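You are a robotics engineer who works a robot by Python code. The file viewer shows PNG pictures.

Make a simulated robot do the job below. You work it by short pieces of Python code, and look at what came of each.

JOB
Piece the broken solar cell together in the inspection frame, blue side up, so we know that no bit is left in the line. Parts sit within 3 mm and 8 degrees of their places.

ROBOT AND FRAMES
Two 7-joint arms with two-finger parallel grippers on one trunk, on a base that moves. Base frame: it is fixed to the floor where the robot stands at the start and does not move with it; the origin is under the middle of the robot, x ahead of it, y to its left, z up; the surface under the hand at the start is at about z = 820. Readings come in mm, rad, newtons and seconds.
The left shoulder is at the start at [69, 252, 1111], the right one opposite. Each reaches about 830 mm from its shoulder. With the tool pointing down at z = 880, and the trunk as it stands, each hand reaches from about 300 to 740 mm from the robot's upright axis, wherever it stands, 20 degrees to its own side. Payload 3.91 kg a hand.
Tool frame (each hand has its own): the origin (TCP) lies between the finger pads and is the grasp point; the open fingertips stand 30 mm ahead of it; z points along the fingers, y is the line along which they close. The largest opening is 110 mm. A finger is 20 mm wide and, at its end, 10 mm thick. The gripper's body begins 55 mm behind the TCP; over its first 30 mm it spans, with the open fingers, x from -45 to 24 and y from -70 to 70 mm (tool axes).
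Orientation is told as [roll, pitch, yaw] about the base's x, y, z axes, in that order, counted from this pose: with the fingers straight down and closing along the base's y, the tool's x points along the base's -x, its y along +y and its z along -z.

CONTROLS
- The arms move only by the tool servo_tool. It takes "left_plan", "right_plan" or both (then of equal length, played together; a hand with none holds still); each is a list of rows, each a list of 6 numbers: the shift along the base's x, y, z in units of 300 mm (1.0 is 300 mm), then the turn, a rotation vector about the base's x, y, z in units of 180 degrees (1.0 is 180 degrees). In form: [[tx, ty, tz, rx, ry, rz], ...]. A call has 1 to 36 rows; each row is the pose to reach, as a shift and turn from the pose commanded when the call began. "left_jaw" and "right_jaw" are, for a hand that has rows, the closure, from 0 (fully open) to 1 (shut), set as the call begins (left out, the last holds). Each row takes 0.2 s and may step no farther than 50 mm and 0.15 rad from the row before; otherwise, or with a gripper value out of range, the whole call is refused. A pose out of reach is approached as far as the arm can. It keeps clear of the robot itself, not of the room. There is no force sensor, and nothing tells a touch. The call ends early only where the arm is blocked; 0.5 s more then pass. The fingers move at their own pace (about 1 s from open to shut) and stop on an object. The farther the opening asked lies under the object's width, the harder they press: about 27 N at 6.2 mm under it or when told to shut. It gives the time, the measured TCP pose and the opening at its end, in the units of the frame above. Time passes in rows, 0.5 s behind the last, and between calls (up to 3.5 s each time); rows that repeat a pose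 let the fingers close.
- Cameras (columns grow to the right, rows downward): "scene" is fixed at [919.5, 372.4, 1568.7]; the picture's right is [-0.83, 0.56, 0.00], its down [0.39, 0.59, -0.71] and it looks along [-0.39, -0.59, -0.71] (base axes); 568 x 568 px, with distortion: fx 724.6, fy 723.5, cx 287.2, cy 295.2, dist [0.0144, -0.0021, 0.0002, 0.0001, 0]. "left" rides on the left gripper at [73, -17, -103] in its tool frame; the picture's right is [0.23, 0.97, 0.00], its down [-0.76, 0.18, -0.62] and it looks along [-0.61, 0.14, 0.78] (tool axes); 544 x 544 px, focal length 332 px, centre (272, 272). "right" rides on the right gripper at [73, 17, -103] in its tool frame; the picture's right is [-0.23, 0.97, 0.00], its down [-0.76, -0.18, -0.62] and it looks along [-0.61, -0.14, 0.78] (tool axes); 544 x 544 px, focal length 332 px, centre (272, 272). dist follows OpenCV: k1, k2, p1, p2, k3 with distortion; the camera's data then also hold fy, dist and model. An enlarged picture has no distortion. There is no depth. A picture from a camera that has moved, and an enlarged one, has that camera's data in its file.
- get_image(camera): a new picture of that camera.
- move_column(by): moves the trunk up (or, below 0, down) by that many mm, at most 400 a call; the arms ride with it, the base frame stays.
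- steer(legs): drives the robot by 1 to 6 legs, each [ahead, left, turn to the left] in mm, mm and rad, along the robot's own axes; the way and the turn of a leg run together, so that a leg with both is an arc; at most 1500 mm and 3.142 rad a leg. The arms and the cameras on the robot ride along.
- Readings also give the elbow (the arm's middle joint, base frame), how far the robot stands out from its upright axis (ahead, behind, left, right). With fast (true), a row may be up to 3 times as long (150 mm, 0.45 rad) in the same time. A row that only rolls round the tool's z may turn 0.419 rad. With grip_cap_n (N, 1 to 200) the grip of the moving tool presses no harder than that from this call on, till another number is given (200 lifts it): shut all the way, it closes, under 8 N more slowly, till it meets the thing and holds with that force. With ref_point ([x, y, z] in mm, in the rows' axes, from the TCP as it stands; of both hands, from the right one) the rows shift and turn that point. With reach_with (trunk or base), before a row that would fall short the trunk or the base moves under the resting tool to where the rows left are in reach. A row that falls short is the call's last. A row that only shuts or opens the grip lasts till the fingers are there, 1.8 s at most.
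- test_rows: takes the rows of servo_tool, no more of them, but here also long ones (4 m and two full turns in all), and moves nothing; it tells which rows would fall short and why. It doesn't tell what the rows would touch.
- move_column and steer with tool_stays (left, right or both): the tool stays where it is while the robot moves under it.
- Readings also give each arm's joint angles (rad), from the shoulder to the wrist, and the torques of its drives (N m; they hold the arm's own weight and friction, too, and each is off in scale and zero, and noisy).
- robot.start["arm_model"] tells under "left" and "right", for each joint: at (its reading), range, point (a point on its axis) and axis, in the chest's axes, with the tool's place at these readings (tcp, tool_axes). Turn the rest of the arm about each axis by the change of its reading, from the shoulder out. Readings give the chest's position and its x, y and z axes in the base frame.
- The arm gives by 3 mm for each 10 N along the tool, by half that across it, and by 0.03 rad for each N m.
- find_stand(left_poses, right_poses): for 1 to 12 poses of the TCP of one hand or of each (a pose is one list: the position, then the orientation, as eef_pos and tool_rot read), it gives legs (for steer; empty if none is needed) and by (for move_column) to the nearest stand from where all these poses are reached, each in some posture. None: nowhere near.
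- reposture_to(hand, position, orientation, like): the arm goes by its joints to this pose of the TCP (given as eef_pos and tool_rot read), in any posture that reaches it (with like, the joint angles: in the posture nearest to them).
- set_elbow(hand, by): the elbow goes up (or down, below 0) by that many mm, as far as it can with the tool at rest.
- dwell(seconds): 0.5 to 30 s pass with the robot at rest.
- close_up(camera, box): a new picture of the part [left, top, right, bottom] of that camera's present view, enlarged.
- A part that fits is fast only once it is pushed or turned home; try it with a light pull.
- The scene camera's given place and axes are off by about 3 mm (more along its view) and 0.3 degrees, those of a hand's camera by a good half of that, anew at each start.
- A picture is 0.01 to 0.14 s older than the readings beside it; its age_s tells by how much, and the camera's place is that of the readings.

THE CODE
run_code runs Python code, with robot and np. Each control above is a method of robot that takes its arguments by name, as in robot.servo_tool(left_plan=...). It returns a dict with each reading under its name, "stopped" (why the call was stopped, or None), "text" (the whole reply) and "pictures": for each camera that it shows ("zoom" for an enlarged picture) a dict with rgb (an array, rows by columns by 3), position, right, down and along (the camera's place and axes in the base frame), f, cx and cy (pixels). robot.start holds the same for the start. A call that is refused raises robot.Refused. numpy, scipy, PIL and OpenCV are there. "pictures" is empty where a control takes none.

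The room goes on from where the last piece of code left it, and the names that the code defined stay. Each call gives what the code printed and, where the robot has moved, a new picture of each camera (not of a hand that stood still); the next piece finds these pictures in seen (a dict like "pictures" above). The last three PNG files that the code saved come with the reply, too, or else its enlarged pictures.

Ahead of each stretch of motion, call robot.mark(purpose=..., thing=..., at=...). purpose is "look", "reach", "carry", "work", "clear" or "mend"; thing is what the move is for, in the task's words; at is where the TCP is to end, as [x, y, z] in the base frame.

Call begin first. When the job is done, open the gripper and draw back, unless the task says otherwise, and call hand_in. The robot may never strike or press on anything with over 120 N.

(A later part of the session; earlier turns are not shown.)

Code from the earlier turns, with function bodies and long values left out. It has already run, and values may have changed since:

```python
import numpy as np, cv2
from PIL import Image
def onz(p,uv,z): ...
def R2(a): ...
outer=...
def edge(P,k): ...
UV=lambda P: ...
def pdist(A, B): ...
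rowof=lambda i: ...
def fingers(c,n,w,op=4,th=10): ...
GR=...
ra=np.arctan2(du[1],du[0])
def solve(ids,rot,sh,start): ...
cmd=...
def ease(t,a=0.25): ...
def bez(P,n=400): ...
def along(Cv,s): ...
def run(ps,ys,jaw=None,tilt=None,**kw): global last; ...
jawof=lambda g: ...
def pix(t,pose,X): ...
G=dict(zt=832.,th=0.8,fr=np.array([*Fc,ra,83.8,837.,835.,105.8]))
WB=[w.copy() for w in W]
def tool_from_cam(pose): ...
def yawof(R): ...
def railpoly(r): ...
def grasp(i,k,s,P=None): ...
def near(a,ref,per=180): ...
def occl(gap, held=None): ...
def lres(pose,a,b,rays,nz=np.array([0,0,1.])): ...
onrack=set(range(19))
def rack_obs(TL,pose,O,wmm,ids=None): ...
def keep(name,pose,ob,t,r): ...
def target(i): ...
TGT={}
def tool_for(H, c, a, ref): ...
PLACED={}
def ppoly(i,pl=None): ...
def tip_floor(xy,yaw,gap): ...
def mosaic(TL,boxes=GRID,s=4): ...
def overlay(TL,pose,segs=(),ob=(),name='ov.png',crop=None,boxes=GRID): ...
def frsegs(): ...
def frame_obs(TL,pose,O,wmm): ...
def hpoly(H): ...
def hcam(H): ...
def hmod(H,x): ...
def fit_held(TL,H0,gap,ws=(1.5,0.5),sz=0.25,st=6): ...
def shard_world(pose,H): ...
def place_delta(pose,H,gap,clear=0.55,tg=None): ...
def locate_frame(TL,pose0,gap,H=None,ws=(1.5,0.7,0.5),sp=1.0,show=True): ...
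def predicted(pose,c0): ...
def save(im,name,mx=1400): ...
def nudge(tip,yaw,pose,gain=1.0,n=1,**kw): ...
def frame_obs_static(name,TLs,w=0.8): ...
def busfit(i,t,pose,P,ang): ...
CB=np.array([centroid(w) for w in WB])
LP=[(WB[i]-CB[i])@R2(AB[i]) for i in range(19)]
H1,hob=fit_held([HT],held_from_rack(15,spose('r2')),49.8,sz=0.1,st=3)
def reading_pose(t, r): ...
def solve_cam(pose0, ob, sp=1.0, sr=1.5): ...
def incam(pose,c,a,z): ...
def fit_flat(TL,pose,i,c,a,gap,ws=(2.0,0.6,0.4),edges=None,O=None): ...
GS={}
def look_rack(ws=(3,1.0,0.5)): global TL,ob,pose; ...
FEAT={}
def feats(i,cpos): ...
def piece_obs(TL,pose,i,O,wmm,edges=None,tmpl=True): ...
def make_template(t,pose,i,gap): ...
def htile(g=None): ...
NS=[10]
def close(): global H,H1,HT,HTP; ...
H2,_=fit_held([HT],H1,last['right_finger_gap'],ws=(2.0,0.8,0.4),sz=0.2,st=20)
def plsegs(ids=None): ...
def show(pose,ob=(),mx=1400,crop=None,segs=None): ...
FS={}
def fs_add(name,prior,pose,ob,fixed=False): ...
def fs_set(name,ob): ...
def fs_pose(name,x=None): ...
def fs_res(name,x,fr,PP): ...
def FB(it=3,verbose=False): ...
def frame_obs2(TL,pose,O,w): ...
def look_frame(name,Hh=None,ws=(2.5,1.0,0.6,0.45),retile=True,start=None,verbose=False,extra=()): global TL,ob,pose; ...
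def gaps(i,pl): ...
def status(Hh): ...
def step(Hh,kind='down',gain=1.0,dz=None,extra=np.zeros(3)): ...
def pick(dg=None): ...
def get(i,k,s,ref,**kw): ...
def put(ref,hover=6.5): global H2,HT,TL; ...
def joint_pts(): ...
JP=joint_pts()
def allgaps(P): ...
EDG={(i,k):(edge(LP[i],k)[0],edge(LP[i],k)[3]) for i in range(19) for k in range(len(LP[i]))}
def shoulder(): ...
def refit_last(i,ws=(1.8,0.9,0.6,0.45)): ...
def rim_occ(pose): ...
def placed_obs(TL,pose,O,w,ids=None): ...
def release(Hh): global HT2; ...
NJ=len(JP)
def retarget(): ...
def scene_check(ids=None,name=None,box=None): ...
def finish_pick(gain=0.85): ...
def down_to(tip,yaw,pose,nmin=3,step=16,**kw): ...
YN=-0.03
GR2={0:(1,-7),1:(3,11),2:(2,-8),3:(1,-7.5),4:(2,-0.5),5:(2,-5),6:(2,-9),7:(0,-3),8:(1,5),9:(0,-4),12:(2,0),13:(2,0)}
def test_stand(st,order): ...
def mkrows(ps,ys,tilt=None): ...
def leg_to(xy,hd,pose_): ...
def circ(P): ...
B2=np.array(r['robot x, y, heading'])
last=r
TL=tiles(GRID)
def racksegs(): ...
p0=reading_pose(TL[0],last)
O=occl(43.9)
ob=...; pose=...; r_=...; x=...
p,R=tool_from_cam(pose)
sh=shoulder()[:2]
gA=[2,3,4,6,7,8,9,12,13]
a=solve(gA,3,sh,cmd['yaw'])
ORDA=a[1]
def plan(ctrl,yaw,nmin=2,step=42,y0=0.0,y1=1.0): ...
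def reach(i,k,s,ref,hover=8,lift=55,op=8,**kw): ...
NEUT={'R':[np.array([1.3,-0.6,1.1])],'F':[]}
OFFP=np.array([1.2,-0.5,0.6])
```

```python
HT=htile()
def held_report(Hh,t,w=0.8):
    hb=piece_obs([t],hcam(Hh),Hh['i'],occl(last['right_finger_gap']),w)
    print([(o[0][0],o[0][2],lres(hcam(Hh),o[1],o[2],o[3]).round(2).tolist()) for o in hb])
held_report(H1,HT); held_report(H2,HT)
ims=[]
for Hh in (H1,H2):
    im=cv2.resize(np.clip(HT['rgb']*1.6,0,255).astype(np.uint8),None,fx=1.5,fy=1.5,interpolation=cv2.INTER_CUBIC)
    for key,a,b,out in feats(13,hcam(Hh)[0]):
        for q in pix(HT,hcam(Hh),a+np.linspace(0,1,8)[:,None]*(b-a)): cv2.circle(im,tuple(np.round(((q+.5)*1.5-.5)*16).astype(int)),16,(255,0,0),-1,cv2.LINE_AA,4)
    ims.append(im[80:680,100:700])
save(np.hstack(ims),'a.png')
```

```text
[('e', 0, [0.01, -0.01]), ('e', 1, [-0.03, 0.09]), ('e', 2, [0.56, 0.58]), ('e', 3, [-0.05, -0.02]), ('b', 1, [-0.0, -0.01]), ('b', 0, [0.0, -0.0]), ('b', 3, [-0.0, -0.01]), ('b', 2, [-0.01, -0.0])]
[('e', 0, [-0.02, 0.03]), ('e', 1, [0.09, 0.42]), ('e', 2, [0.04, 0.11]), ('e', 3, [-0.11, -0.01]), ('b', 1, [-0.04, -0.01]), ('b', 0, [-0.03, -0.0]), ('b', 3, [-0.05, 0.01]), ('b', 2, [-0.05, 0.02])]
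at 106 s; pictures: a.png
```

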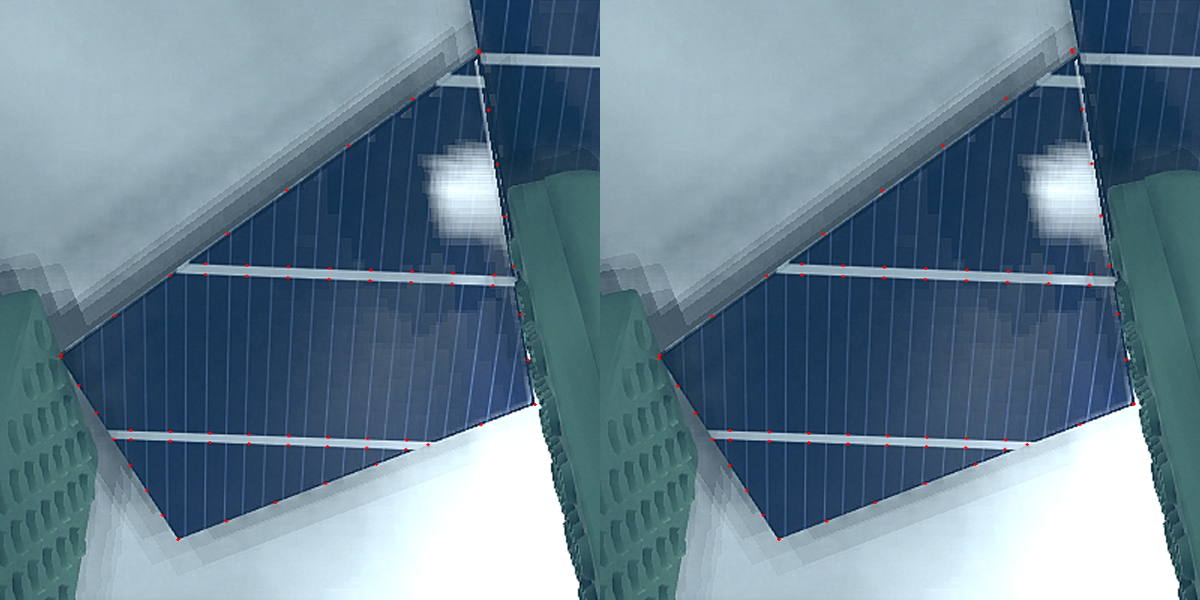

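```python
def verify_held(H1,t):
    hb=piece_obs([t],hcam(H1),H1['i'],occl(last['right_finger_gap']),0.6); e=np.array([np.abs(lres(hcam(H1),o[1],o[2],o[3])).max() for o in hb])
    eb=np.array([x for x,o in zip(e,hb) if o[0][0]=='b']); ee=[(o[0][2],round(float(x),2)) for x,o in zip(e,hb) if o[0][0]=='e']
    print('in hand: bus',eb.round(2),'edges',ee)
    if len(eb)>=2 and np.median(eb)<0.06 and sum(x<0.1 for _,x in ee)>=1: return H1,True
    return fit_held([t],H1,last['right_finger_gap'],ws=(2.0,0.8,0.4),sz=0.15,st=8)[0],False
def put(ref,hover=6.5):
    global H2,HT,TL
    i=H1['i']; c,a=TGT.get(i) or target(i); xy,yaw=tool_for(H1,c,a,ref); z=tip_floor(xy,yaw,last['right_finger_gap']); of=np.mean(NEUT['F'],0)
    e=np.r_[xy,z+hover+30]-of; s=cmd['p']; lift=55
    ps,ys=plan([s+[0,0,lift],s+[0,0,lift],e+[0,0,lift-hover],e+[0,0,lift-hover],e],yaw-YN,nmin=10,y0=0.1,y1=0.92)
    tt=robot.test_rows(right_plan=mkrows(ps,ys))
    if 'every row' not in tt['text']: print(tt['text']); return
    robot.mark(purpose='carry',thing='solar cell shard',at=[float(v) for v in np.r_[xy,z+31]-of])
    run(ps,ys)
    HT=htile(); H2,same=verify_held(H1,HT)
    NS[0]+=1; look_frame('p%d_%d'%(i,NS[0]),H2)
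    q,aa,tl=shard_world(pose,H2); r=fs_res(list(FS)[-1],FS[list(FS)[-1]]['x'],G['fr'],G['PP'])
    if last['stopped'] or not same or np.linalg.norm(q[:2]-c)>2.5 or np.median(np.abs(r))>1.2 or G['sd'][2]>0.45:
        print('check before lowering'); status(H2); show(pose,mx=1200); return
    step(H2)
H2=H1; status(H2)
```

```text
shard err [-0.16 -0.23] -0.65 deg tilt [0.01 0.08] tip above support 1.81 shard top above floor 4.97
  gaps if dropped now {11: 0.1}
at 106 s; pictures: none, as the robot has not moved
```

```python
step(H2,'nudge',gain=0.8)
```

```text
shard err [-0.16 -0.23] -0.65 deg tilt [0.01 0.08] tip above support 1.81 shard top above floor 4.97
delta [ 0.11  0.18 -0.61] dyaw 0.52
t 107.2 stop None cmd [ 346.65 -147.01  866.99] -178.91 pos [ 346.9 -148.8  866. ] rot [   0.23    0.   -179.16] gap 42.4 q [ 2.01  2.01 -1.69  2.24 -1.67  1.41 -0.53] chest [551.3, 376.2, 1116.3]
p13_46 n 73 frame edges [0, 1, 2] pieces [10, 11, 15, 17] med 0.37 bad 0 x [-0.2   0.45  0.76  0.81  0.92  2.19] sd [0.11 0.11 0.14]
  tip [ 347.87 -147.8   838.63] -178.99 [-0.16  0.1 ] tip-cmd [ 1.22 -0.79  1.64]
  commanded [ 0.11  0.18 -0.61] 0.52 moved [-0.09  0.06 -0.96] 0.44 dq [-2. -1. -2. -2. -2. -3. -7.] tau [0.31, 1.32, 8.05, 0.55]
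shard err [-0.23 -0.17] -0.21 deg tilt [0.01 0.07] tip above support 0.83 shard top above floor 4.00
  gaps if dropped now {11: 0.32}
at 107 s; pictures: scene, a.png
```

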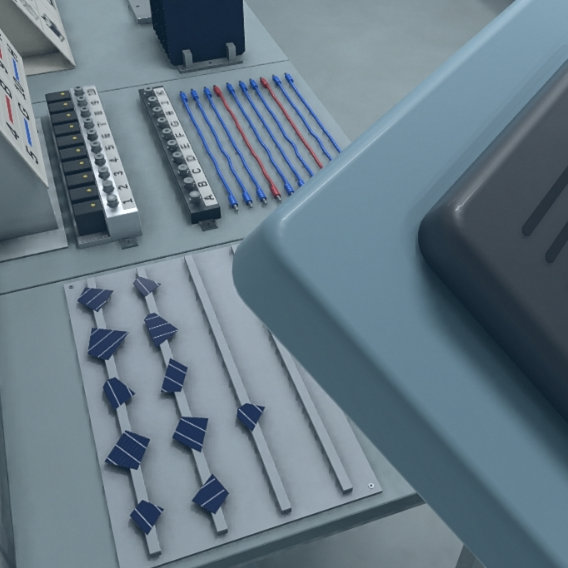

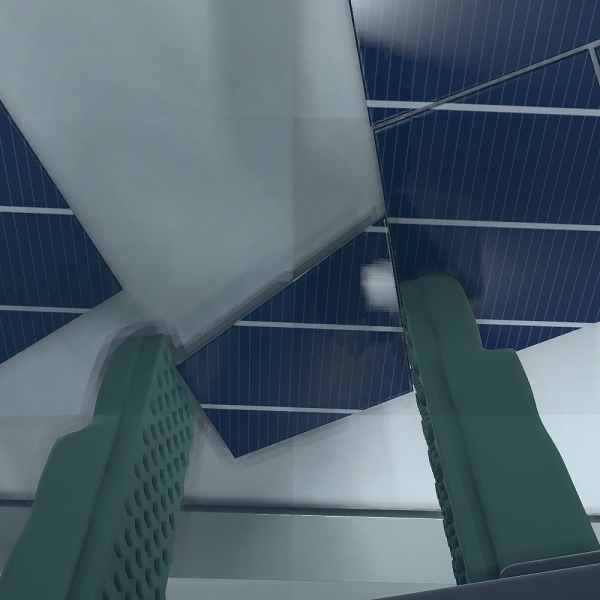

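```python
release(H2)
```

```text
t 107.7 stop None cmd [ 346.65 -147.01  866.99] -178.91 pos [ 347.  -148.8  866. ] rot [   0.23    0.   -179.05] gap 49.6 q [ 2.01  2.01 -1.69  2.24 -1.67  1.41 -0.53] chest [551.3, 376.2, 1116.3]
q13_47 n 74 frame edges [0, 1, 2] pieces [10, 11, 15, 17] med 0.37 bad 0 x [-0.2   0.46  0.8   0.69  0.86  1.77] sd [0.11 0.11 0.14]
  tip [ 347.92 -147.81  838.66] -178.95 [-0.17  0.1 ] tip-cmd [ 1.27 -0.8   1.68]
  hand moved [ 0.05 -0.01  0.03]
flat 13 n 8 rms 0.63 moved [ 0.06 -0.03] 0.06 deg sd [0.02 0.03 0.05] | off target [ 0.24 -0.54] -0.34 deg
    [('e', 1, [-0.14, -0.01])]
q13_47 n 102 frame edges [0, 1, 2] pieces [10, 11, 13, 15, 17] med 0.31 bad 1 x [-0.2   0.46  0.8   0.68  0.58  1.8 ] sd [0.11 0.11 0.14]
  tip [ 347.92 -147.81  838.66] -178.95 [-0.17  0.08] tip-cmd [ 1.27 -0.8   1.68]
  drop [ 0.07 -0.03] 0.09 off nominal [ 0.24 -0.54] -0.31 gaps {11: 0.31}
held: n 8 rms 0.46 x [ 0.13  0.   -0.22 -5.53 -0.94 -0.78] sd [0.16 0.04 0.3  5.7  5.42 2.75]
    []
retarget: min gap 0.31 (rim 0.32) max 1.56, largest shift 0.82
at 108 s; pictures: scene, right, a.png
```

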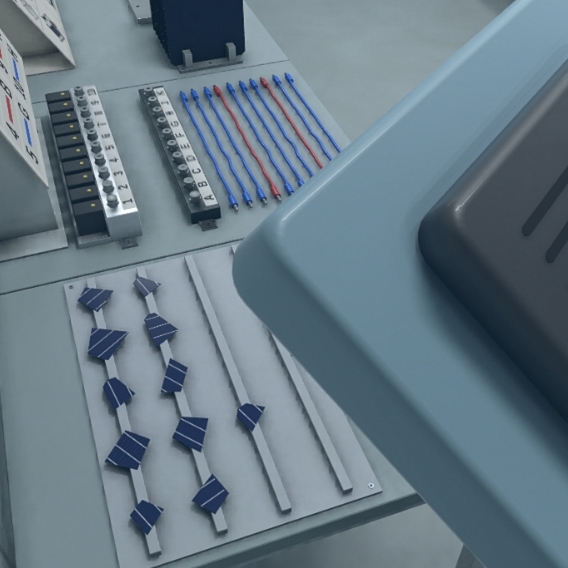

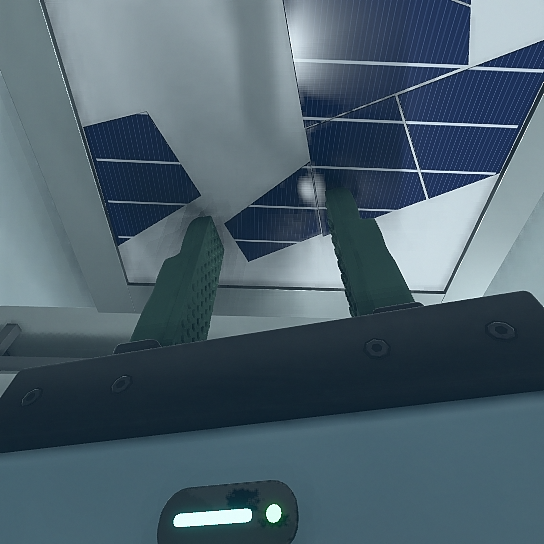

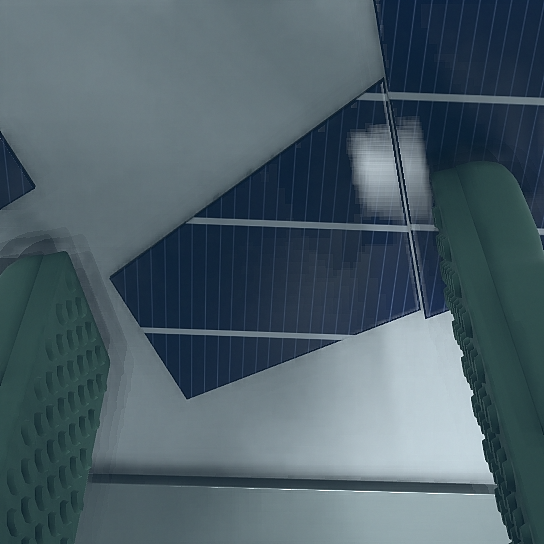

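```python
def tgaps():
    P=np.array([[*(PLACED[i] if i in PLACED else TGT[i])[0],(PLACED[i] if i in PLACED else TGT[i])[1]] for i in range(19)]); g=allgaps(P); o={}
    for (i,pt,j,l),x in zip(JP,g): o[min(i,j),max(i,j)]=min(o.get((min(i,j),max(i,j)),9),round(float(x),2))
    for n,(i,k) in enumerate(outer): o[i,'rim%d'%k]=round(float(g[NJ+2*n:NJ+2*n+2].min()),2)
    return o
print(tgaps())
get(7,0,-2,-247)
```

```text
{(7, 12): 0.7, (12, 17): 0.92, (7, 17): 0.62, (5, 7): 0.81, (7, 13): 0.8, (5, 13): 0.68, (1, 13): 0.81, (1, 17): 0.72, (0, 17): 0.67, (0, 1): 1.03, (1, 3): 0.94, (0, 3): 0.56, (0, 18): 0.8, (3, 18): 1.04, (3, 4): 1.01, (4, 18): 0.58, (5, 8): 0.66, (11, 13): 0.31, (1, 10): 0.83, (3, 10): 0.46, (4, 16): 0.56, (6, 8): 0.54, (8, 11): 0.83, (6, 15): 0.6, (6, 11): 0.87, (11, 15): 1.0, (10, 11): 0.63, (10, 15): 1.11, (9, 15): 0.91, (9, 10): 1.12, (9, 14): 0.99, (2, 14): 0.89, (2, 9): 0.82, (10, 14): 0.43, (10, 16): 1.39, (14, 16): 0.83, (12, 'rim2'): 1.03, (12, 'rim4'): 1.2, (7, 'rim0'): 0.98, (5, 'rim2'): 1.0, (8, 'rim2'): 0.94, (6, 'rim2'): 0.73, (6, 'rim4'): 0.96, (15, 'rim2'): 0.77, (9, 'rim0'): 1.19, (2, 'rim2'): 1.02, (2, 'rim4'): 1.4, (14, 'rim0'): 1.32, (16, 'rim0'): 0.58, (4, 'rim2'): 1.18, (18, 'rim2'): 0.73, (18, 'rim4'): 1.28, (0, 'rim2'): 0.88, (17, 'rim0'): 0.32}
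shard 7 w 49.7 q 2.9 rail 3.9 psi -247.3 neighbour 11.7
t 111.2 stop None cmd [ 713.7  -199.22  872.52] -247.23 pos [ 714.4 -200.6  871.9] rot [  0.4   -0.17 112.7 ] gap 57.6 q [ 1.99  0.86 -1.56  1.55 -1.63  1.51  1.12] chest [551.8, 377.7, 1117.0]
rack fit n 26 pieces [2, 3, 6, 7, 8] rms 0.77 x [-0.71  0.12  0.29  0.55 -1.72 -1.33] sd [0.02 0.02 0.04 0.52 0.66 0.26] []
tip [ 715.35 -200.13  843.71] 112.65 [0.05 0.28] tip-cmd [ 1.65 -0.91  1.19] | to grasp [-0.27  0.36 11.05] dyaw 0.09
delta [ -0.5    0.12 -11.05] dyaw 0.04 expected drift [-0.18  0.04 -0.13]
t 112.3 stop None cmd [ 713.39 -199.14  861.6 ] -247.19 pos [ 714.9 -200.9  862.5] rot [  0.29  -0.11 112.64] gap 57.6 q [ 1.97  0.86 -1.57  1.54 -1.64  1.49  1.11] chest [551.8, 377.6, 1117.0]
rack fit n 26 pieces [2, 3, 6, 7, 8] rms 0.80 x [-0.69 -0.4   0.38  1.26 -0.85 -0.8 ] sd [0.02 0.02 0.04 0.5  0.62 0.25] []
tip [ 714.61 -200.47  832.8 ] 112.67 [0.08 0.28] tip-cmd [ 1.22 -1.32  1.2 ] | to grasp [-0.32 -0.4   0.14] dyaw 0.07
rail clearance 4.1
template [('e', 0, [-0.01, -0.02]), ('e', 1, [0.06, 0.0]), ('e', 2, [-0.19, 0.35]), ('e', 3, [-0.22, 0.06]), ('b', 1, [0.03, 0.02]), ('b', 0, [0.1, 0.09]), ('b', 3, [0.02, 0.02]), ('b', 2, [0.1, 0.1])]
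t 113.8 stop None cmd [ 713.39 -199.14  861.6 ] -247.19 pos [ 713.1 -198.7  862. ] rot [  0.29  -0.11 112.64] gap 49.7 q [ 1.97  0.86 -1.57  1.54 -1.64  1.49  1.12] chest [551.8, 377.7, 1117.0]
held: n 8 rms 0.08 x [ 0.39  0.56  0.02  0.77  1.4  -1.23] sd [0.08 0.02 0.13 4.15 4.45 1.69]
    []
width 49.7 held t [-1.93  3.57 -2.52]
at 114 s; pictures: scene, right, a.png
```

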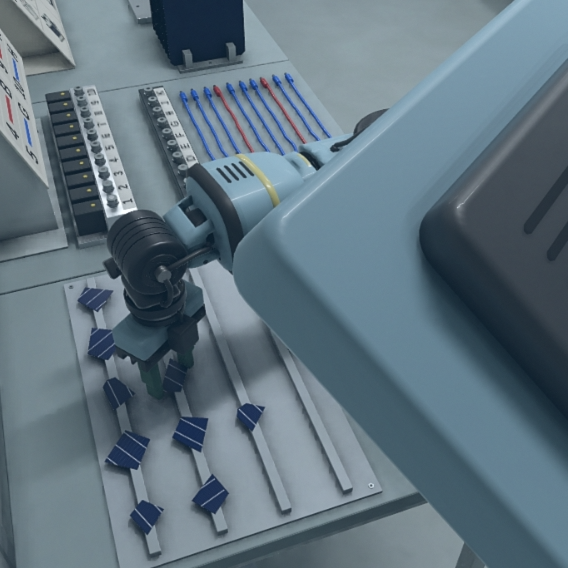

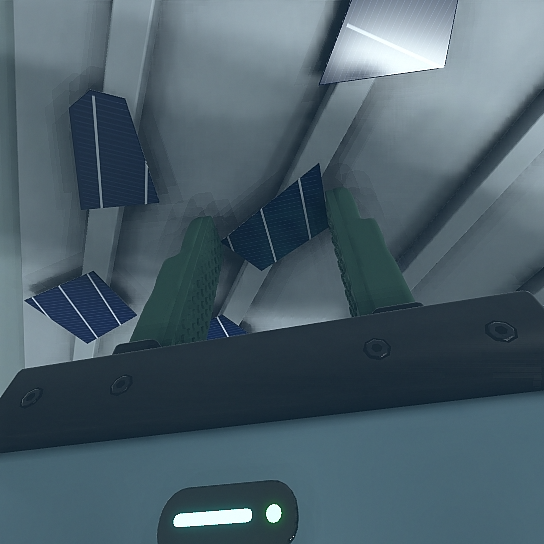

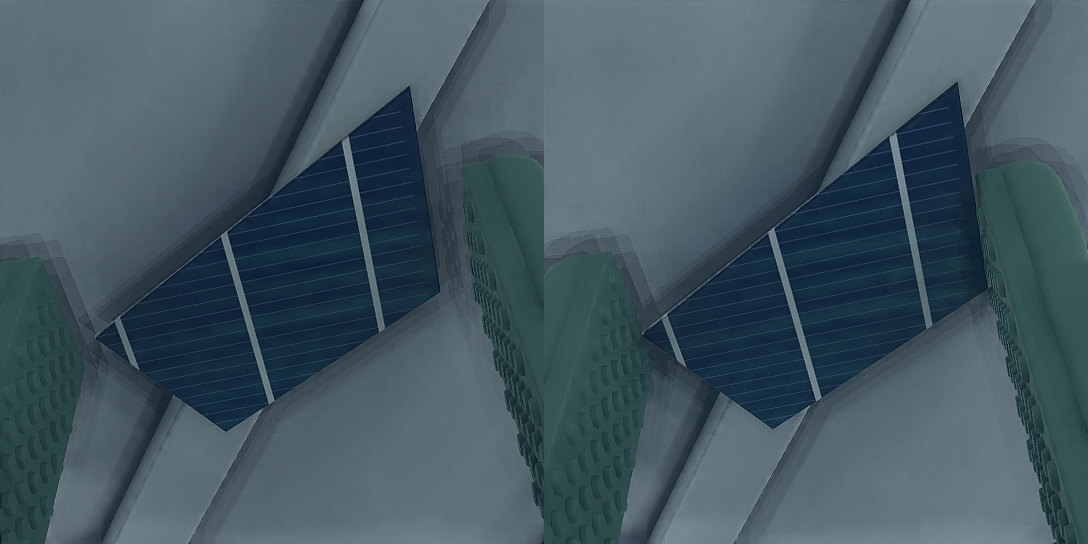

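```python
def bake(i,k,da,db):
    global JP
    P=LP[i]; L=[]
    for m in range(len(P)):
        a,b,t,n=edge(P,m)
        if m==k: a=a+n*da; b=b+n*db
        L.append(np.cross([*a,1],[*b,1]))
    Q=np.array([(lambda x:x[:2]/x[2])(np.cross(L[m-1],L[m])) for m in range(len(P))]); LP[i]=Q
    if ('e',i,k) in FEAT: FEAT['e',i,k]=(FEAT['e',i,k][0]-da,FEAT['e',i,k][1]-db)
    for m in range(len(Q)): EDG[i,m]=(edge(Q,m)[0],edge(Q,m)[3])
    JP=joint_pts()
bake(7,2,-0.25,0.29); retarget()
put(-284)
```

```text
retarget: min gap 0.31 (rim 0.32) max 1.56, largest shift 0.82
t 117.2 stop None cmd [ 339.92 -117.93  875.15] -284.70 pos [ 339.8 -118.9  874.4] rot [ 0.29  0.   75.29] gap 49.7 q [ 2.01  2.09 -1.67  2.34 -1.66  1.43  1.34] chest [551.6, 376.1, 1114.6]
in hand: bus [0.   0.   0.01 0.  ] edges [(1, 0.01), (3, 0.09)]
p7_50 n 84 frame edges [1, 2, 3] pieces [10, 11, 13, 14, 15, 16, 17, 18] med 0.52 bad 0 x [ 0.24  0.13  0.67 -0.79 -1.47 -0.5 ] sd [0.11 0.11 0.14]
  tip [ 341.53 -118.43  846.51] 75.31 [0.07 0.17] tip-cmd [ 1.61 -0.5   1.36]
shard err [0.15 0.14] 0.04 deg tilt [0.24 0.09] tip above support 6.85 shard top above floor 11.77
delta [-0.15 -0.14 -5.8 ] dyaw -0.02 expected drift [-0.05 -0.05 -0.12]
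t 118.2 stop None cmd [ 339.82 -118.02  869.48] -284.71 pos [ 340.6 -119.1  869.9] rot [ 0.23  0.   75.29] gap 49.7 q [ 2.    2.08 -1.68  2.34 -1.67  1.41  1.34] chest [551.6, 376.1, 1114.6]
p7_51 n 78 frame edges [1, 2, 3] pieces [10, 11, 13, 14, 15, 16, 17, 18] med 0.57 bad 0 x [ 0.39  0.34  0.56  0.06 -1.19 -0.38] sd [0.11 0.11 0.14]
  tip [ 341.44 -118.38  841.68] 75.30 [0.09 0.14] tip-cmd [ 1.62 -0.36  2.21]
  commanded [-0.1  -0.09 -5.68] -0.02 moved [-0.09  0.05 -4.83] -0.01 dq [ -7.  -3. -14.  -1. -10. -17.   2.] tau [-0.26, 1.62, 7.48, 0.25]
shard err [0.06 0.19] 0.03 deg tilt [0.21 0.11] tip above support 2.03 shard top above floor 6.94
  gaps if dropped now {17: 0.65, 13: 1.0, 'rimu': 1.0}
at 118 s; pictures: scene, right, a.png
```

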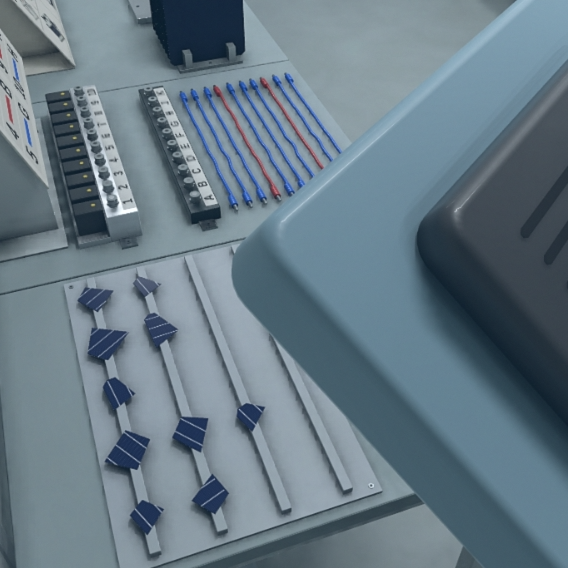

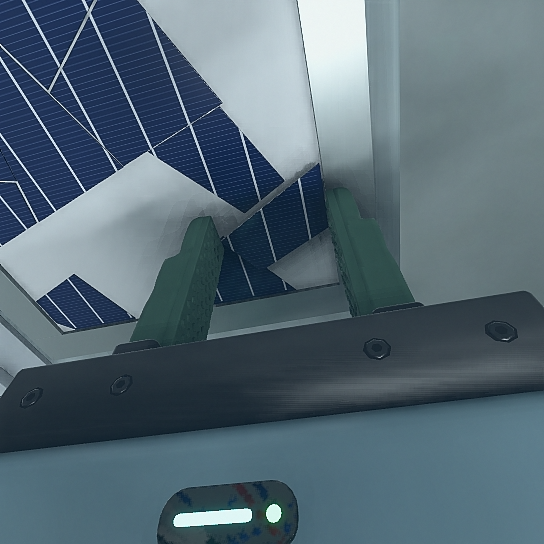

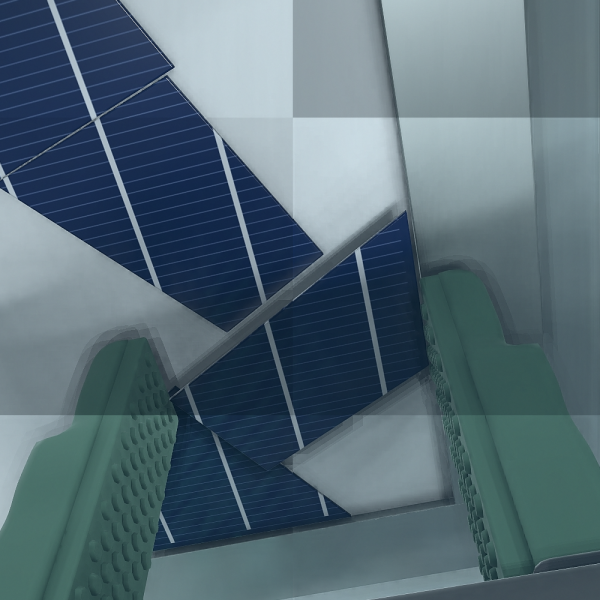

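```python
release(H2)
```

```text
t 118.8 stop None cmd [ 339.82 -118.02  869.48] -284.71 pos [ 340.6 -119.1  869.9] rot [ 0.29  0.   75.29] gap 56.5 q [ 2.    2.08 -1.68  2.34 -1.67  1.41  1.34] chest [551.6, 376.1, 1114.6]
q7_52 n 85 frame edges [1, 2, 3] pieces [10, 11, 13, 14, 15, 16, 17, 18] med 0.50 bad 0 x [ 0.41  0.35  0.54 -0.1  -1.61 -0.37] sd [0.11 0.11 0.14]
  tip [ 341.43 -118.35  841.62] 75.31 [0.09 0.15] tip-cmd [ 1.62 -0.33  2.15]
  hand moved [-0.    0.03 -0.06]
flat 7 n 8 rms 0.58 moved [0.01 0.02] -0.01 deg sd [0.02 0.04 0.05] | off target [ 0.41 -0.35] -0.37 deg
    []
q7_52 n 120 frame edges [1, 2, 3] pieces [7, 10, 11, 13, 14, 15, 16, 17, 18] med 0.42 bad 1 x [ 0.42  0.36  0.51 -0.27 -1.87 -0.36] sd [0.11 0.11 0.14]
  tip [ 341.44 -118.34  841.59] 75.31 [0.08 0.14] tip-cmd [ 1.63 -0.32  2.11]
  drop [0.   0.01] 0.01 off nominal [ 0.41 -0.37] -0.35 gaps {17: 0.65, 13: 1.01, 'rimu': 1.01}
held: n 8 rms 0.45 x [ 0.04  0.   -0.04 -1.06 -4.16  0.39] sd [0.14 0.03 0.26 5.33 6.78 2.1 ]
    []
retarget: min gap 0.30 (rim 0.33) max 1.56, largest shift 0.82
at 119 s; pictures: scene, right, a.png
```

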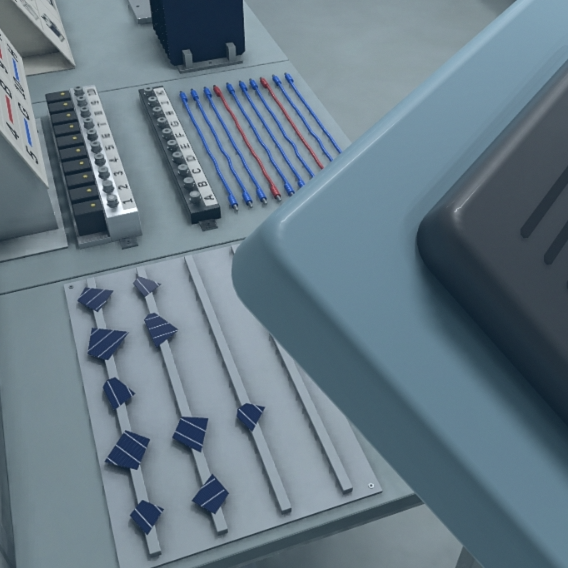

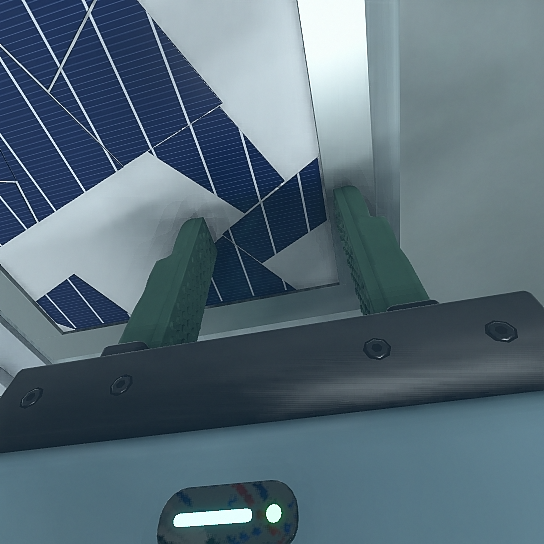

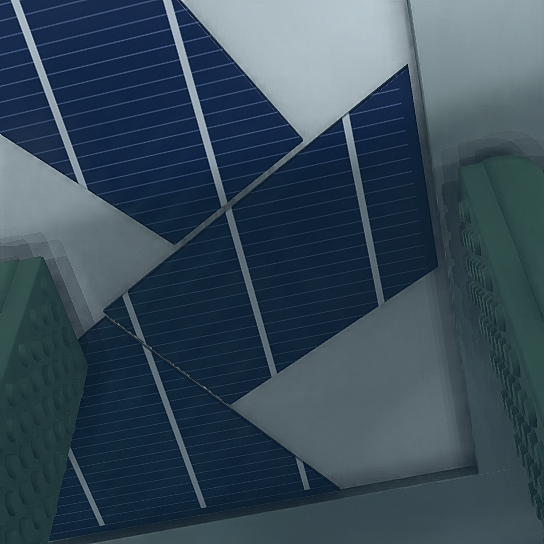

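```python
NEUT['F']=[np.array([1.5,-0.55,1.8])]*3; get(2,2,-8.5,-274)
```

```text
shard 2 w 32.7 q -4.9 rail 3.8 psi -274.4 neighbour 41.2
t 122.7 stop None cmd [ 778.91 -208.13  872.4 ] -274.38 pos [ 779.8 -209.7  872.9] rot [ 0.34  0.17 85.26] gap 40.8 q [ 1.99  0.66 -1.56  1.28 -1.63  1.51  1.53] chest [550.9, 377.3, 1118.6]
rack fit n 12 pieces [1, 2, 3, 6] rms 0.73 x [-0.63  0.79 -0.43  0.66 -0.45 -0.57] sd [0.03 0.04 0.07 0.99 1.35 0.46] []
tip [ 780.14 -208.77  843.79] 85.21 [-0.1   0.35] tip-cmd [ 1.23 -0.64  1.39] | to grasp [ 0.16 -0.17 11.13] dyaw 0.38
delta [  0.08  -0.19 -11.13] dyaw 0.15 expected drift [ 0.03 -0.08 -0.18]
t 123.7 stop None cmd [ 778.96 -208.24  861.45] -274.23 pos [ 779.2 -208.9  861.8] rot [ 0.29  0.23 85.6 ] gap 40.8 q [ 1.97  0.65 -1.56  1.27 -1.64  1.5   1.52] chest [550.9, 377.2, 1118.6]
rack fit n 14 pieces [1, 2, 3, 6] rms 0.71 x [ 0.01  0.22  0.14  0.93 -0.43  0.93] sd [0.02 0.04 0.07 0.99 1.32 0.47] []
tip [ 780.27 -208.94  833.46] 85.72 [-0.09  0.26] tip-cmd [ 1.31 -0.7   2.01] | to grasp [0.02 0.04 0.8 ] dyaw -0.13
rail clearance 3.8
NOT closed
at 124 s; pictures: scene, right, a.png
```

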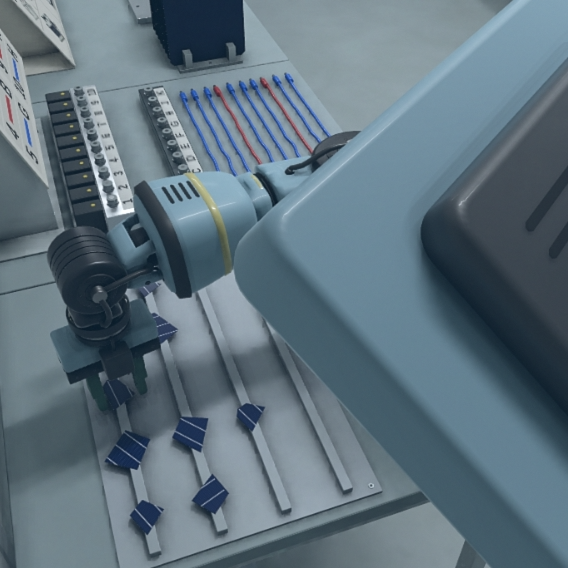

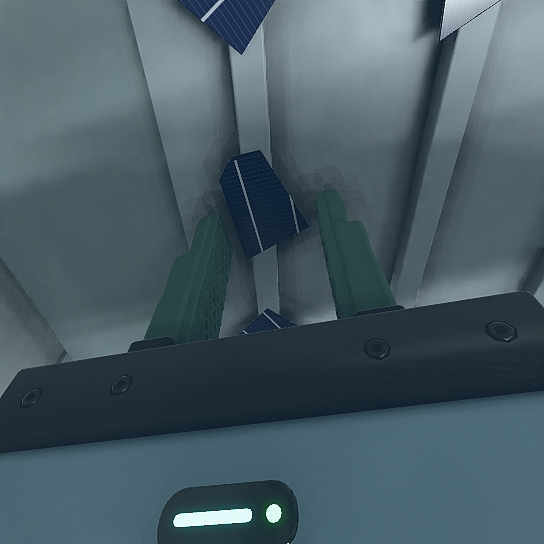

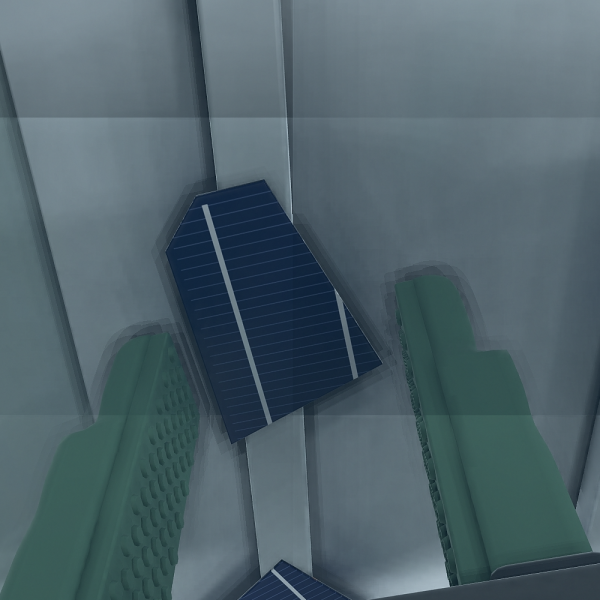

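```python
DG=2.8
def pick():
    i=GS['i']; NS[0]+=1; keep('h%d'%NS[0],pose,ob,TL[0],last)
    down_to(np.r_[GS['c'],G['zt']-0.3-DG],GS['psi'],pose)
    look_rack(); p,R=tool_from_cam(pose); e=R.T@(np.r_[GS['c'],G['zt']-0.3-DG]-p); NEUT['R'].append(p+[0,0,30]-cmd['p'])
    n=-R[:2,1]/np.linalg.norm(R[:2,1]); cl=min(pdist(f,railpoly(rowof(i))) for f in fingers(p[:2],n,GS['w'],op=4,th=10)); print('rail clearance %.1f'%cl)
    vq=abs(GS['q'])+abs(e[0]) if abs(GS['q'])<9.6 else 0
    if -1.2<e[2]<0.85 and abs(e[0])<1.0 and abs(e[1])<1.3 and cl>0.6 and vq<8.6: close()
    else: print('NOT closed'); save(mosaic(TL)['rgb'][300:1300,600:1600],'a.png',600)
finish_pick()
```

```text
delta [-0.04 -0.02 -1.02] dyaw -0.11
t 124.2 stop None cmd [ 778.92 -208.26  860.43] -274.34 pos [ 778.7 -208.3  861.5] rot [ 0.29  0.11 85.6 ] gap 40.8 q [ 1.97  0.65 -1.56  1.27 -1.64  1.49  1.52] chest [550.9, 377.2, 1118.6]
rack fit n 15 pieces [1, 2, 3, 6] rms 0.73 x [-0.25 -0.17  0.26  0.46 -0.26 -0.03] sd [0.02 0.04 0.06 1.   1.29 0.44] []
tip [ 780.09 -208.97  832.26] 85.69 [-0.05  0.24] tip-cmd [ 1.17 -0.71  1.83] | to grasp [-0.02 -0.13 -0.  ] dyaw -0.10
rail clearance 3.7
template [('e', 0, [-0.07, -0.02]), ('e', 1, [0.03, -0.05]), ('e', 2, [0.05, 0.01]), ('e', 3, [-0.08, -0.07]), ('e', 4, [-0.01, 0.1]), ('b', 1, [0.16, 0.17]), ('b', 0, [-0.05, -0.06]), ('b', 3, [0.12, 0.14]), ('b', 2, [-0.01, -0.04])]
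t 125.2 stop None cmd [ 778.92 -208.26  860.43] -274.34 pos [ 778.7 -208.3  861.5] rot [ 0.29  0.23 85.6 ] gap 32.4 q [ 1.97  0.65 -1.56  1.27 -1.64  1.49  1.52] chest [550.9, 377.2, 1118.6]
held: n 9 rms 0.07 x [-0.    0.13 -0.03  0.38 -0.87 -0.11] sd [0.06 0.03 0.12 5.76 3.8  1.77]
    []
width 32.7 held t [ 8.49 -3.12 -3.13]
at 125 s; pictures: scene, right, a.png
```

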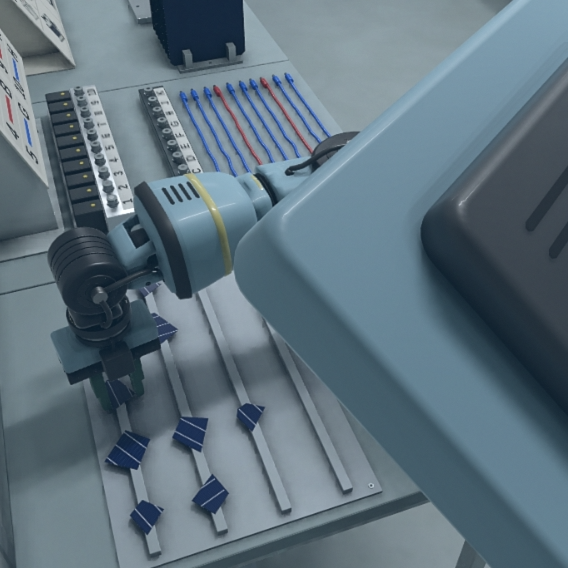

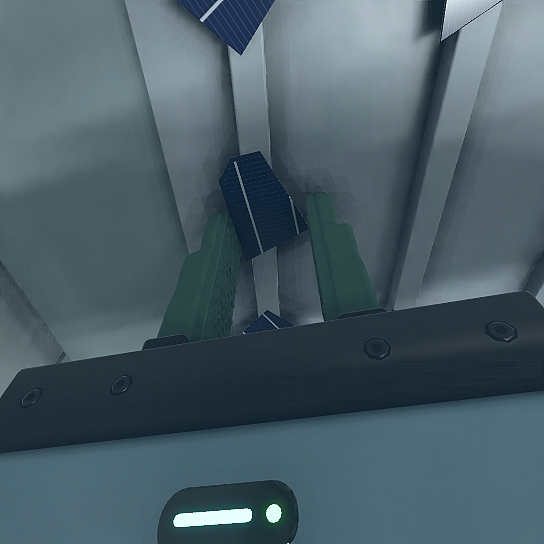

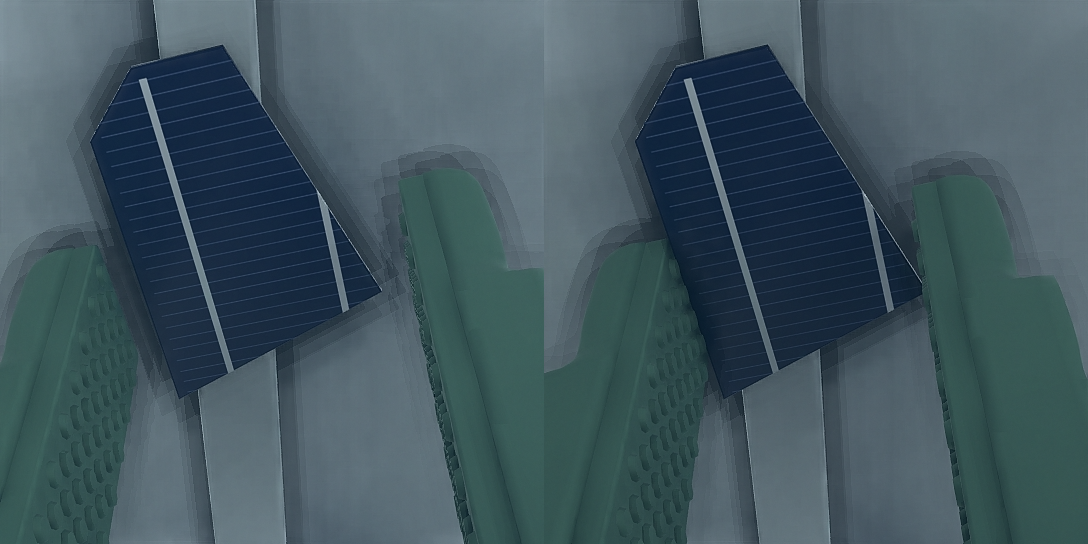

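```python
put(-284)
```

```text
t 128.3 stop None cmd [ 439.47 -232.71  874.34] -283.90 pos [ 439.8 -234.6  875.4] rot [ 0.34 -0.06 75.97] gap 32.3 q [ 1.89  1.61 -1.51  1.91 -1.61  1.44  1.37] chest [550.9, 377.2, 1118.6]
in hand: bus [0.02 0.01 0.01 0.01] edges [(0, 0.02), (2, 0.0), (3, 0.01), (4, 0.09)]
p2_55 n 83 frame edges [0, 3] pieces [7, 10, 11, 13, 14, 15, 16] med 0.50 bad 0 x [-0.25  0.07 -0.33 -0.95 -1.72  0.32] sd [0.1  0.11 0.14]
  tip [ 441.15 -234.16  846.28] 75.97 [0.07 0.2 ] tip-cmd [ 1.69 -1.45  1.94]
shard err [ 0.18 -0.9 ] -0.10 deg tilt [-0.14  0.05] tip above support 6.65 shard top above floor 12.14
delta [-0.2  0.9 -5.6] dyaw 0.04 expected drift [-0.08  0.37 -0.06]
t 129.4 stop None cmd [ 439.34 -232.18  868.8 ] -283.86 pos [ 439.4 -232.   870.2] rot [ 0.34  0.06 75.97] gap 32.3 q [ 1.87  1.61 -1.52  1.91 -1.61  1.43  1.37] chest [550.9, 377.3, 1118.6]
p2_56 n 82 frame edges [0, 3] pieces [10, 11, 13, 14, 15, 16] med 0.45 bad 0 x [-0.54  0.67  0.28 -0.74 -1.36 -0.32] sd [0.1  0.11 0.14]
  tip [ 440.92 -232.22  841.03] 75.99 [0.02 0.22] tip-cmd [ 1.57 -0.04  2.23]
  commanded [-0.12  0.53 -5.55] 0.04 moved [-0.24  1.94 -5.25] 0.02 dq [-11.   0.  -5.   5.  -5. -15.   6.] tau [6.79, 4.53, 8.75, 0.13]
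shard err [-0.05  1.04] -0.08 deg tilt [-0.08  0.04] tip above support 1.43 shard top above floor 6.92
  gaps if dropped now {14: -0.2, 'rimu': 1.33, 'rimv': 2.45}
at 129 s; pictures: scene, right, a.png
```

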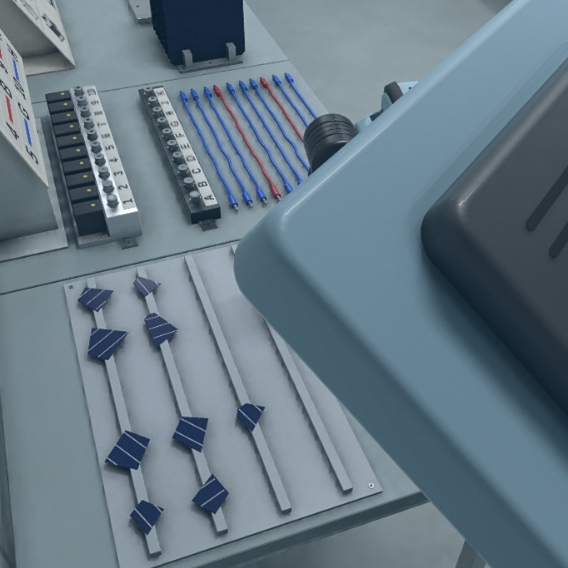

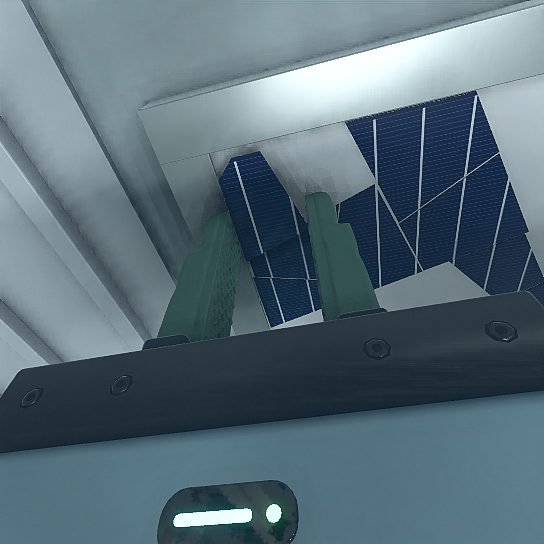

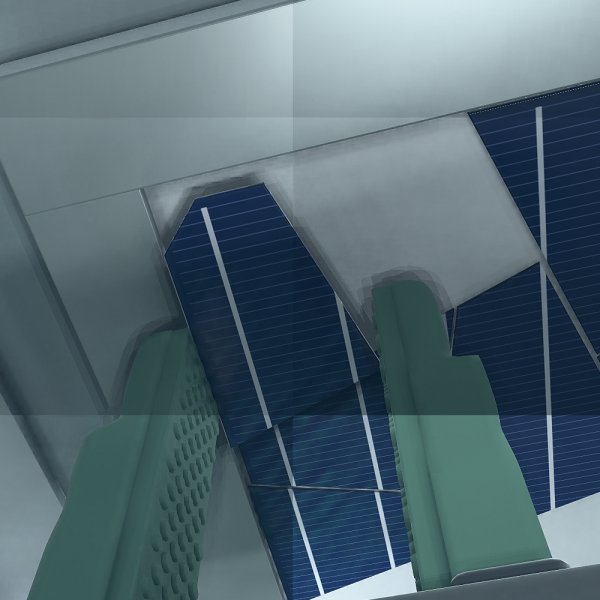

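```python
step(H2,'nudge',gain=0.6,dz=0)
```

```text
shard err [-0.05  1.04] -0.08 deg tilt [-0.08  0.04] tip above support 1.43 shard top above floor 6.92
delta [ 0.02 -0.62  0.  ] dyaw 0.05
t 129.9 stop None cmd [ 439.37 -232.8   868.8 ] -283.81 pos [ 439.3 -232.   870.2] rot [ 0.34  0.06 75.97] gap 32.3 q [ 1.87  1.62 -1.52  1.91 -1.61  1.43  1.37] chest [550.9, 377.2, 1118.6]
p2_57 n 81 frame edges [0, 3] pieces [10, 11, 13, 14, 15, 16] med 0.45 bad 0 x [-0.54  0.69  0.26 -0.66 -1.34 -0.37] sd [0.1  0.11 0.14]
  tip [ 440.82 -232.2   841.01] 75.98 [0.02 0.22] tip-cmd [1.46 0.6  2.21]
  commanded [ 0.02 -0.62  0.  ] 0.05 moved [-0.09  0.02 -0.02] -0.01 dq [0. 2. 0. 0. 0. 0. 0.] tau [7.18, 4.51, 8.82, 0.08]
shard err [-0.14  1.06] -0.09 deg tilt [-0.08  0.04] tip above support 1.42 shard top above floor 6.91
  gaps if dropped now {14: -0.24, 'rimu': 1.42, 'rimv': 2.47}
at 130 s; pictures: scene, a.png
```

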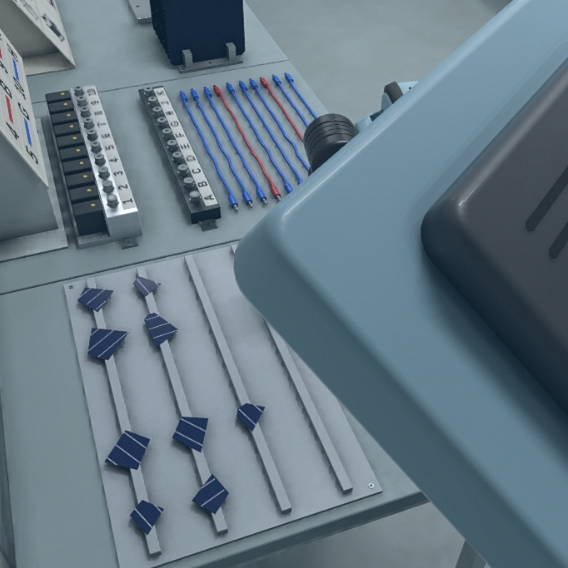

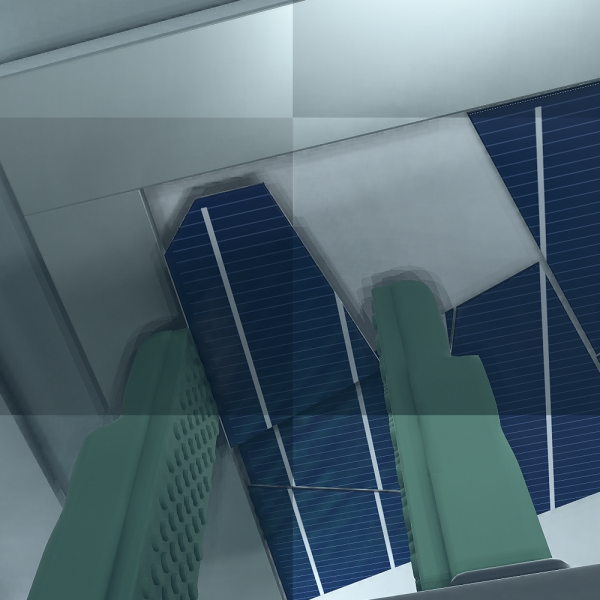

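```python
step(H2,'nudge',gain=0.15,dz=0)
```

```text
shard err [-0.14  1.06] -0.09 deg tilt [-0.08  0.04] tip above support 1.42 shard top above floor 6.91
delta [ 0.02 -0.16  0.  ] dyaw 0.01
t 130.4 stop None cmd [ 439.39 -232.96  868.8 ] -283.80 pos [ 440.1 -234.5  869.5] rot [ 0.34  0.06 75.86] gap 32.3 q [ 1.87  1.61 -1.52  1.91 -1.61  1.43  1.37] chest [550.9, 377.2, 1118.6]
p2_58 n 80 frame edges [0, 3] pieces [10, 11, 13, 14, 15, 16] med 0.45 bad 0 x [ 0.18  0.78  0.84 -1.72 -1.47  1.96] sd [0.1  0.11 0.14]
  tip [ 441.05 -233.66  841.02] 75.98 [0.03 0.21] tip-cmd [ 1.66 -0.7   2.22]
  commanded [ 0.02 -0.16  0.  ] 0.01 moved [ 0.22 -1.46  0.01] -0.01 dq [ 0. -3.  0. -5.  0.  0. -4.] tau [7.16, 3.36, 8.7, -0.22]
shard err [ 0.08 -0.4 ] -0.09 deg tilt [-0.09  0.04] tip above support 1.46 shard top above floor 6.94
  gaps if dropped now {14: 1.22, 'rimu': 0.84, 'rimv': 1.13}
at 130 s; pictures: scene, a.png
```

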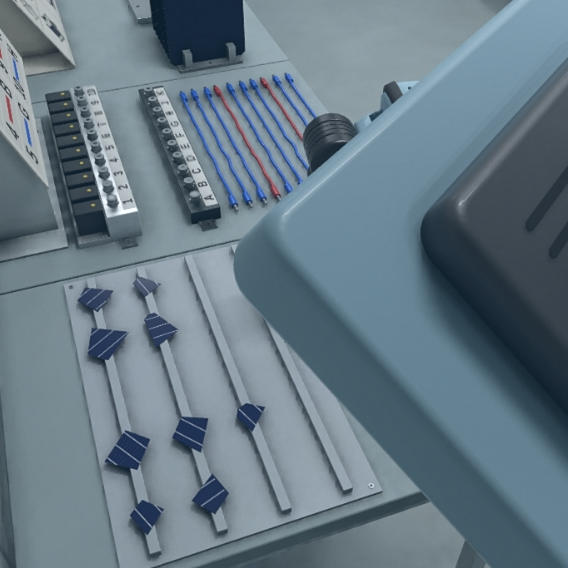

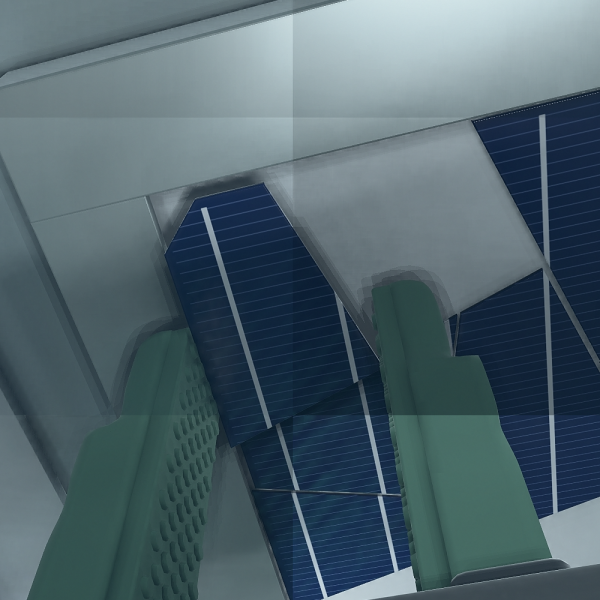

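```python
release(H2)
```

```text
t 131.0 stop None cmd [ 439.39 -232.96  868.8 ] -283.80 pos [ 440.1 -234.4  869.5] rot [ 0.34  0.06 75.97] gap 39.3 q [ 1.87  1.61 -1.52  1.91 -1.61  1.43  1.37] chest [550.9, 377.2, 1118.6]
q2_59 n 82 frame edges [0, 3] pieces [10, 11, 13, 14, 15, 16] med 0.43 bad 0 x [ 0.19  0.72  0.86 -1.71 -1.55  1.03] sd [0.1  0.11 0.14]
  tip [ 441.05 -233.61  841.04] 75.98 [0.03 0.21] tip-cmd [ 1.66 -0.65  2.24]
  hand moved [-0.    0.05  0.02]
flat 2 n 8 rms 0.35 moved [-0.11 -0.1 ] -0.00 deg sd [0.02 0.04 0.05] | off target [-0.13  0.39] 0.08 deg
    []
q2_59 n 119 frame edges [0, 3] pieces [2, 10, 11, 13, 14, 15, 16] med 0.38 bad 0 x [ 0.18  0.69  0.85 -1.33 -1.74  0.85] sd [0.1  0.11 0.14]
  tip [ 441.03 -233.64  841.04] 75.97 [0.05 0.2 ] tip-cmd [ 1.65 -0.68  2.24]
  drop [-0.12 -0.12] -0.01 off nominal [-0.14  0.37] 0.06 gaps {14: 1.33, 'rimu': 0.92, 'rimv': 1.0}
held: n 9 rms 0.54 x [-0.03  0.   -0.04 -0.27  4.46  0.58] sd [0.1  0.04 0.25 8.01 5.82 1.91]
    []
retarget: min gap 0.31 (rim 0.35) max 1.52, largest shift 0.52
at 131 s; pictures: scene, right, a.png
```

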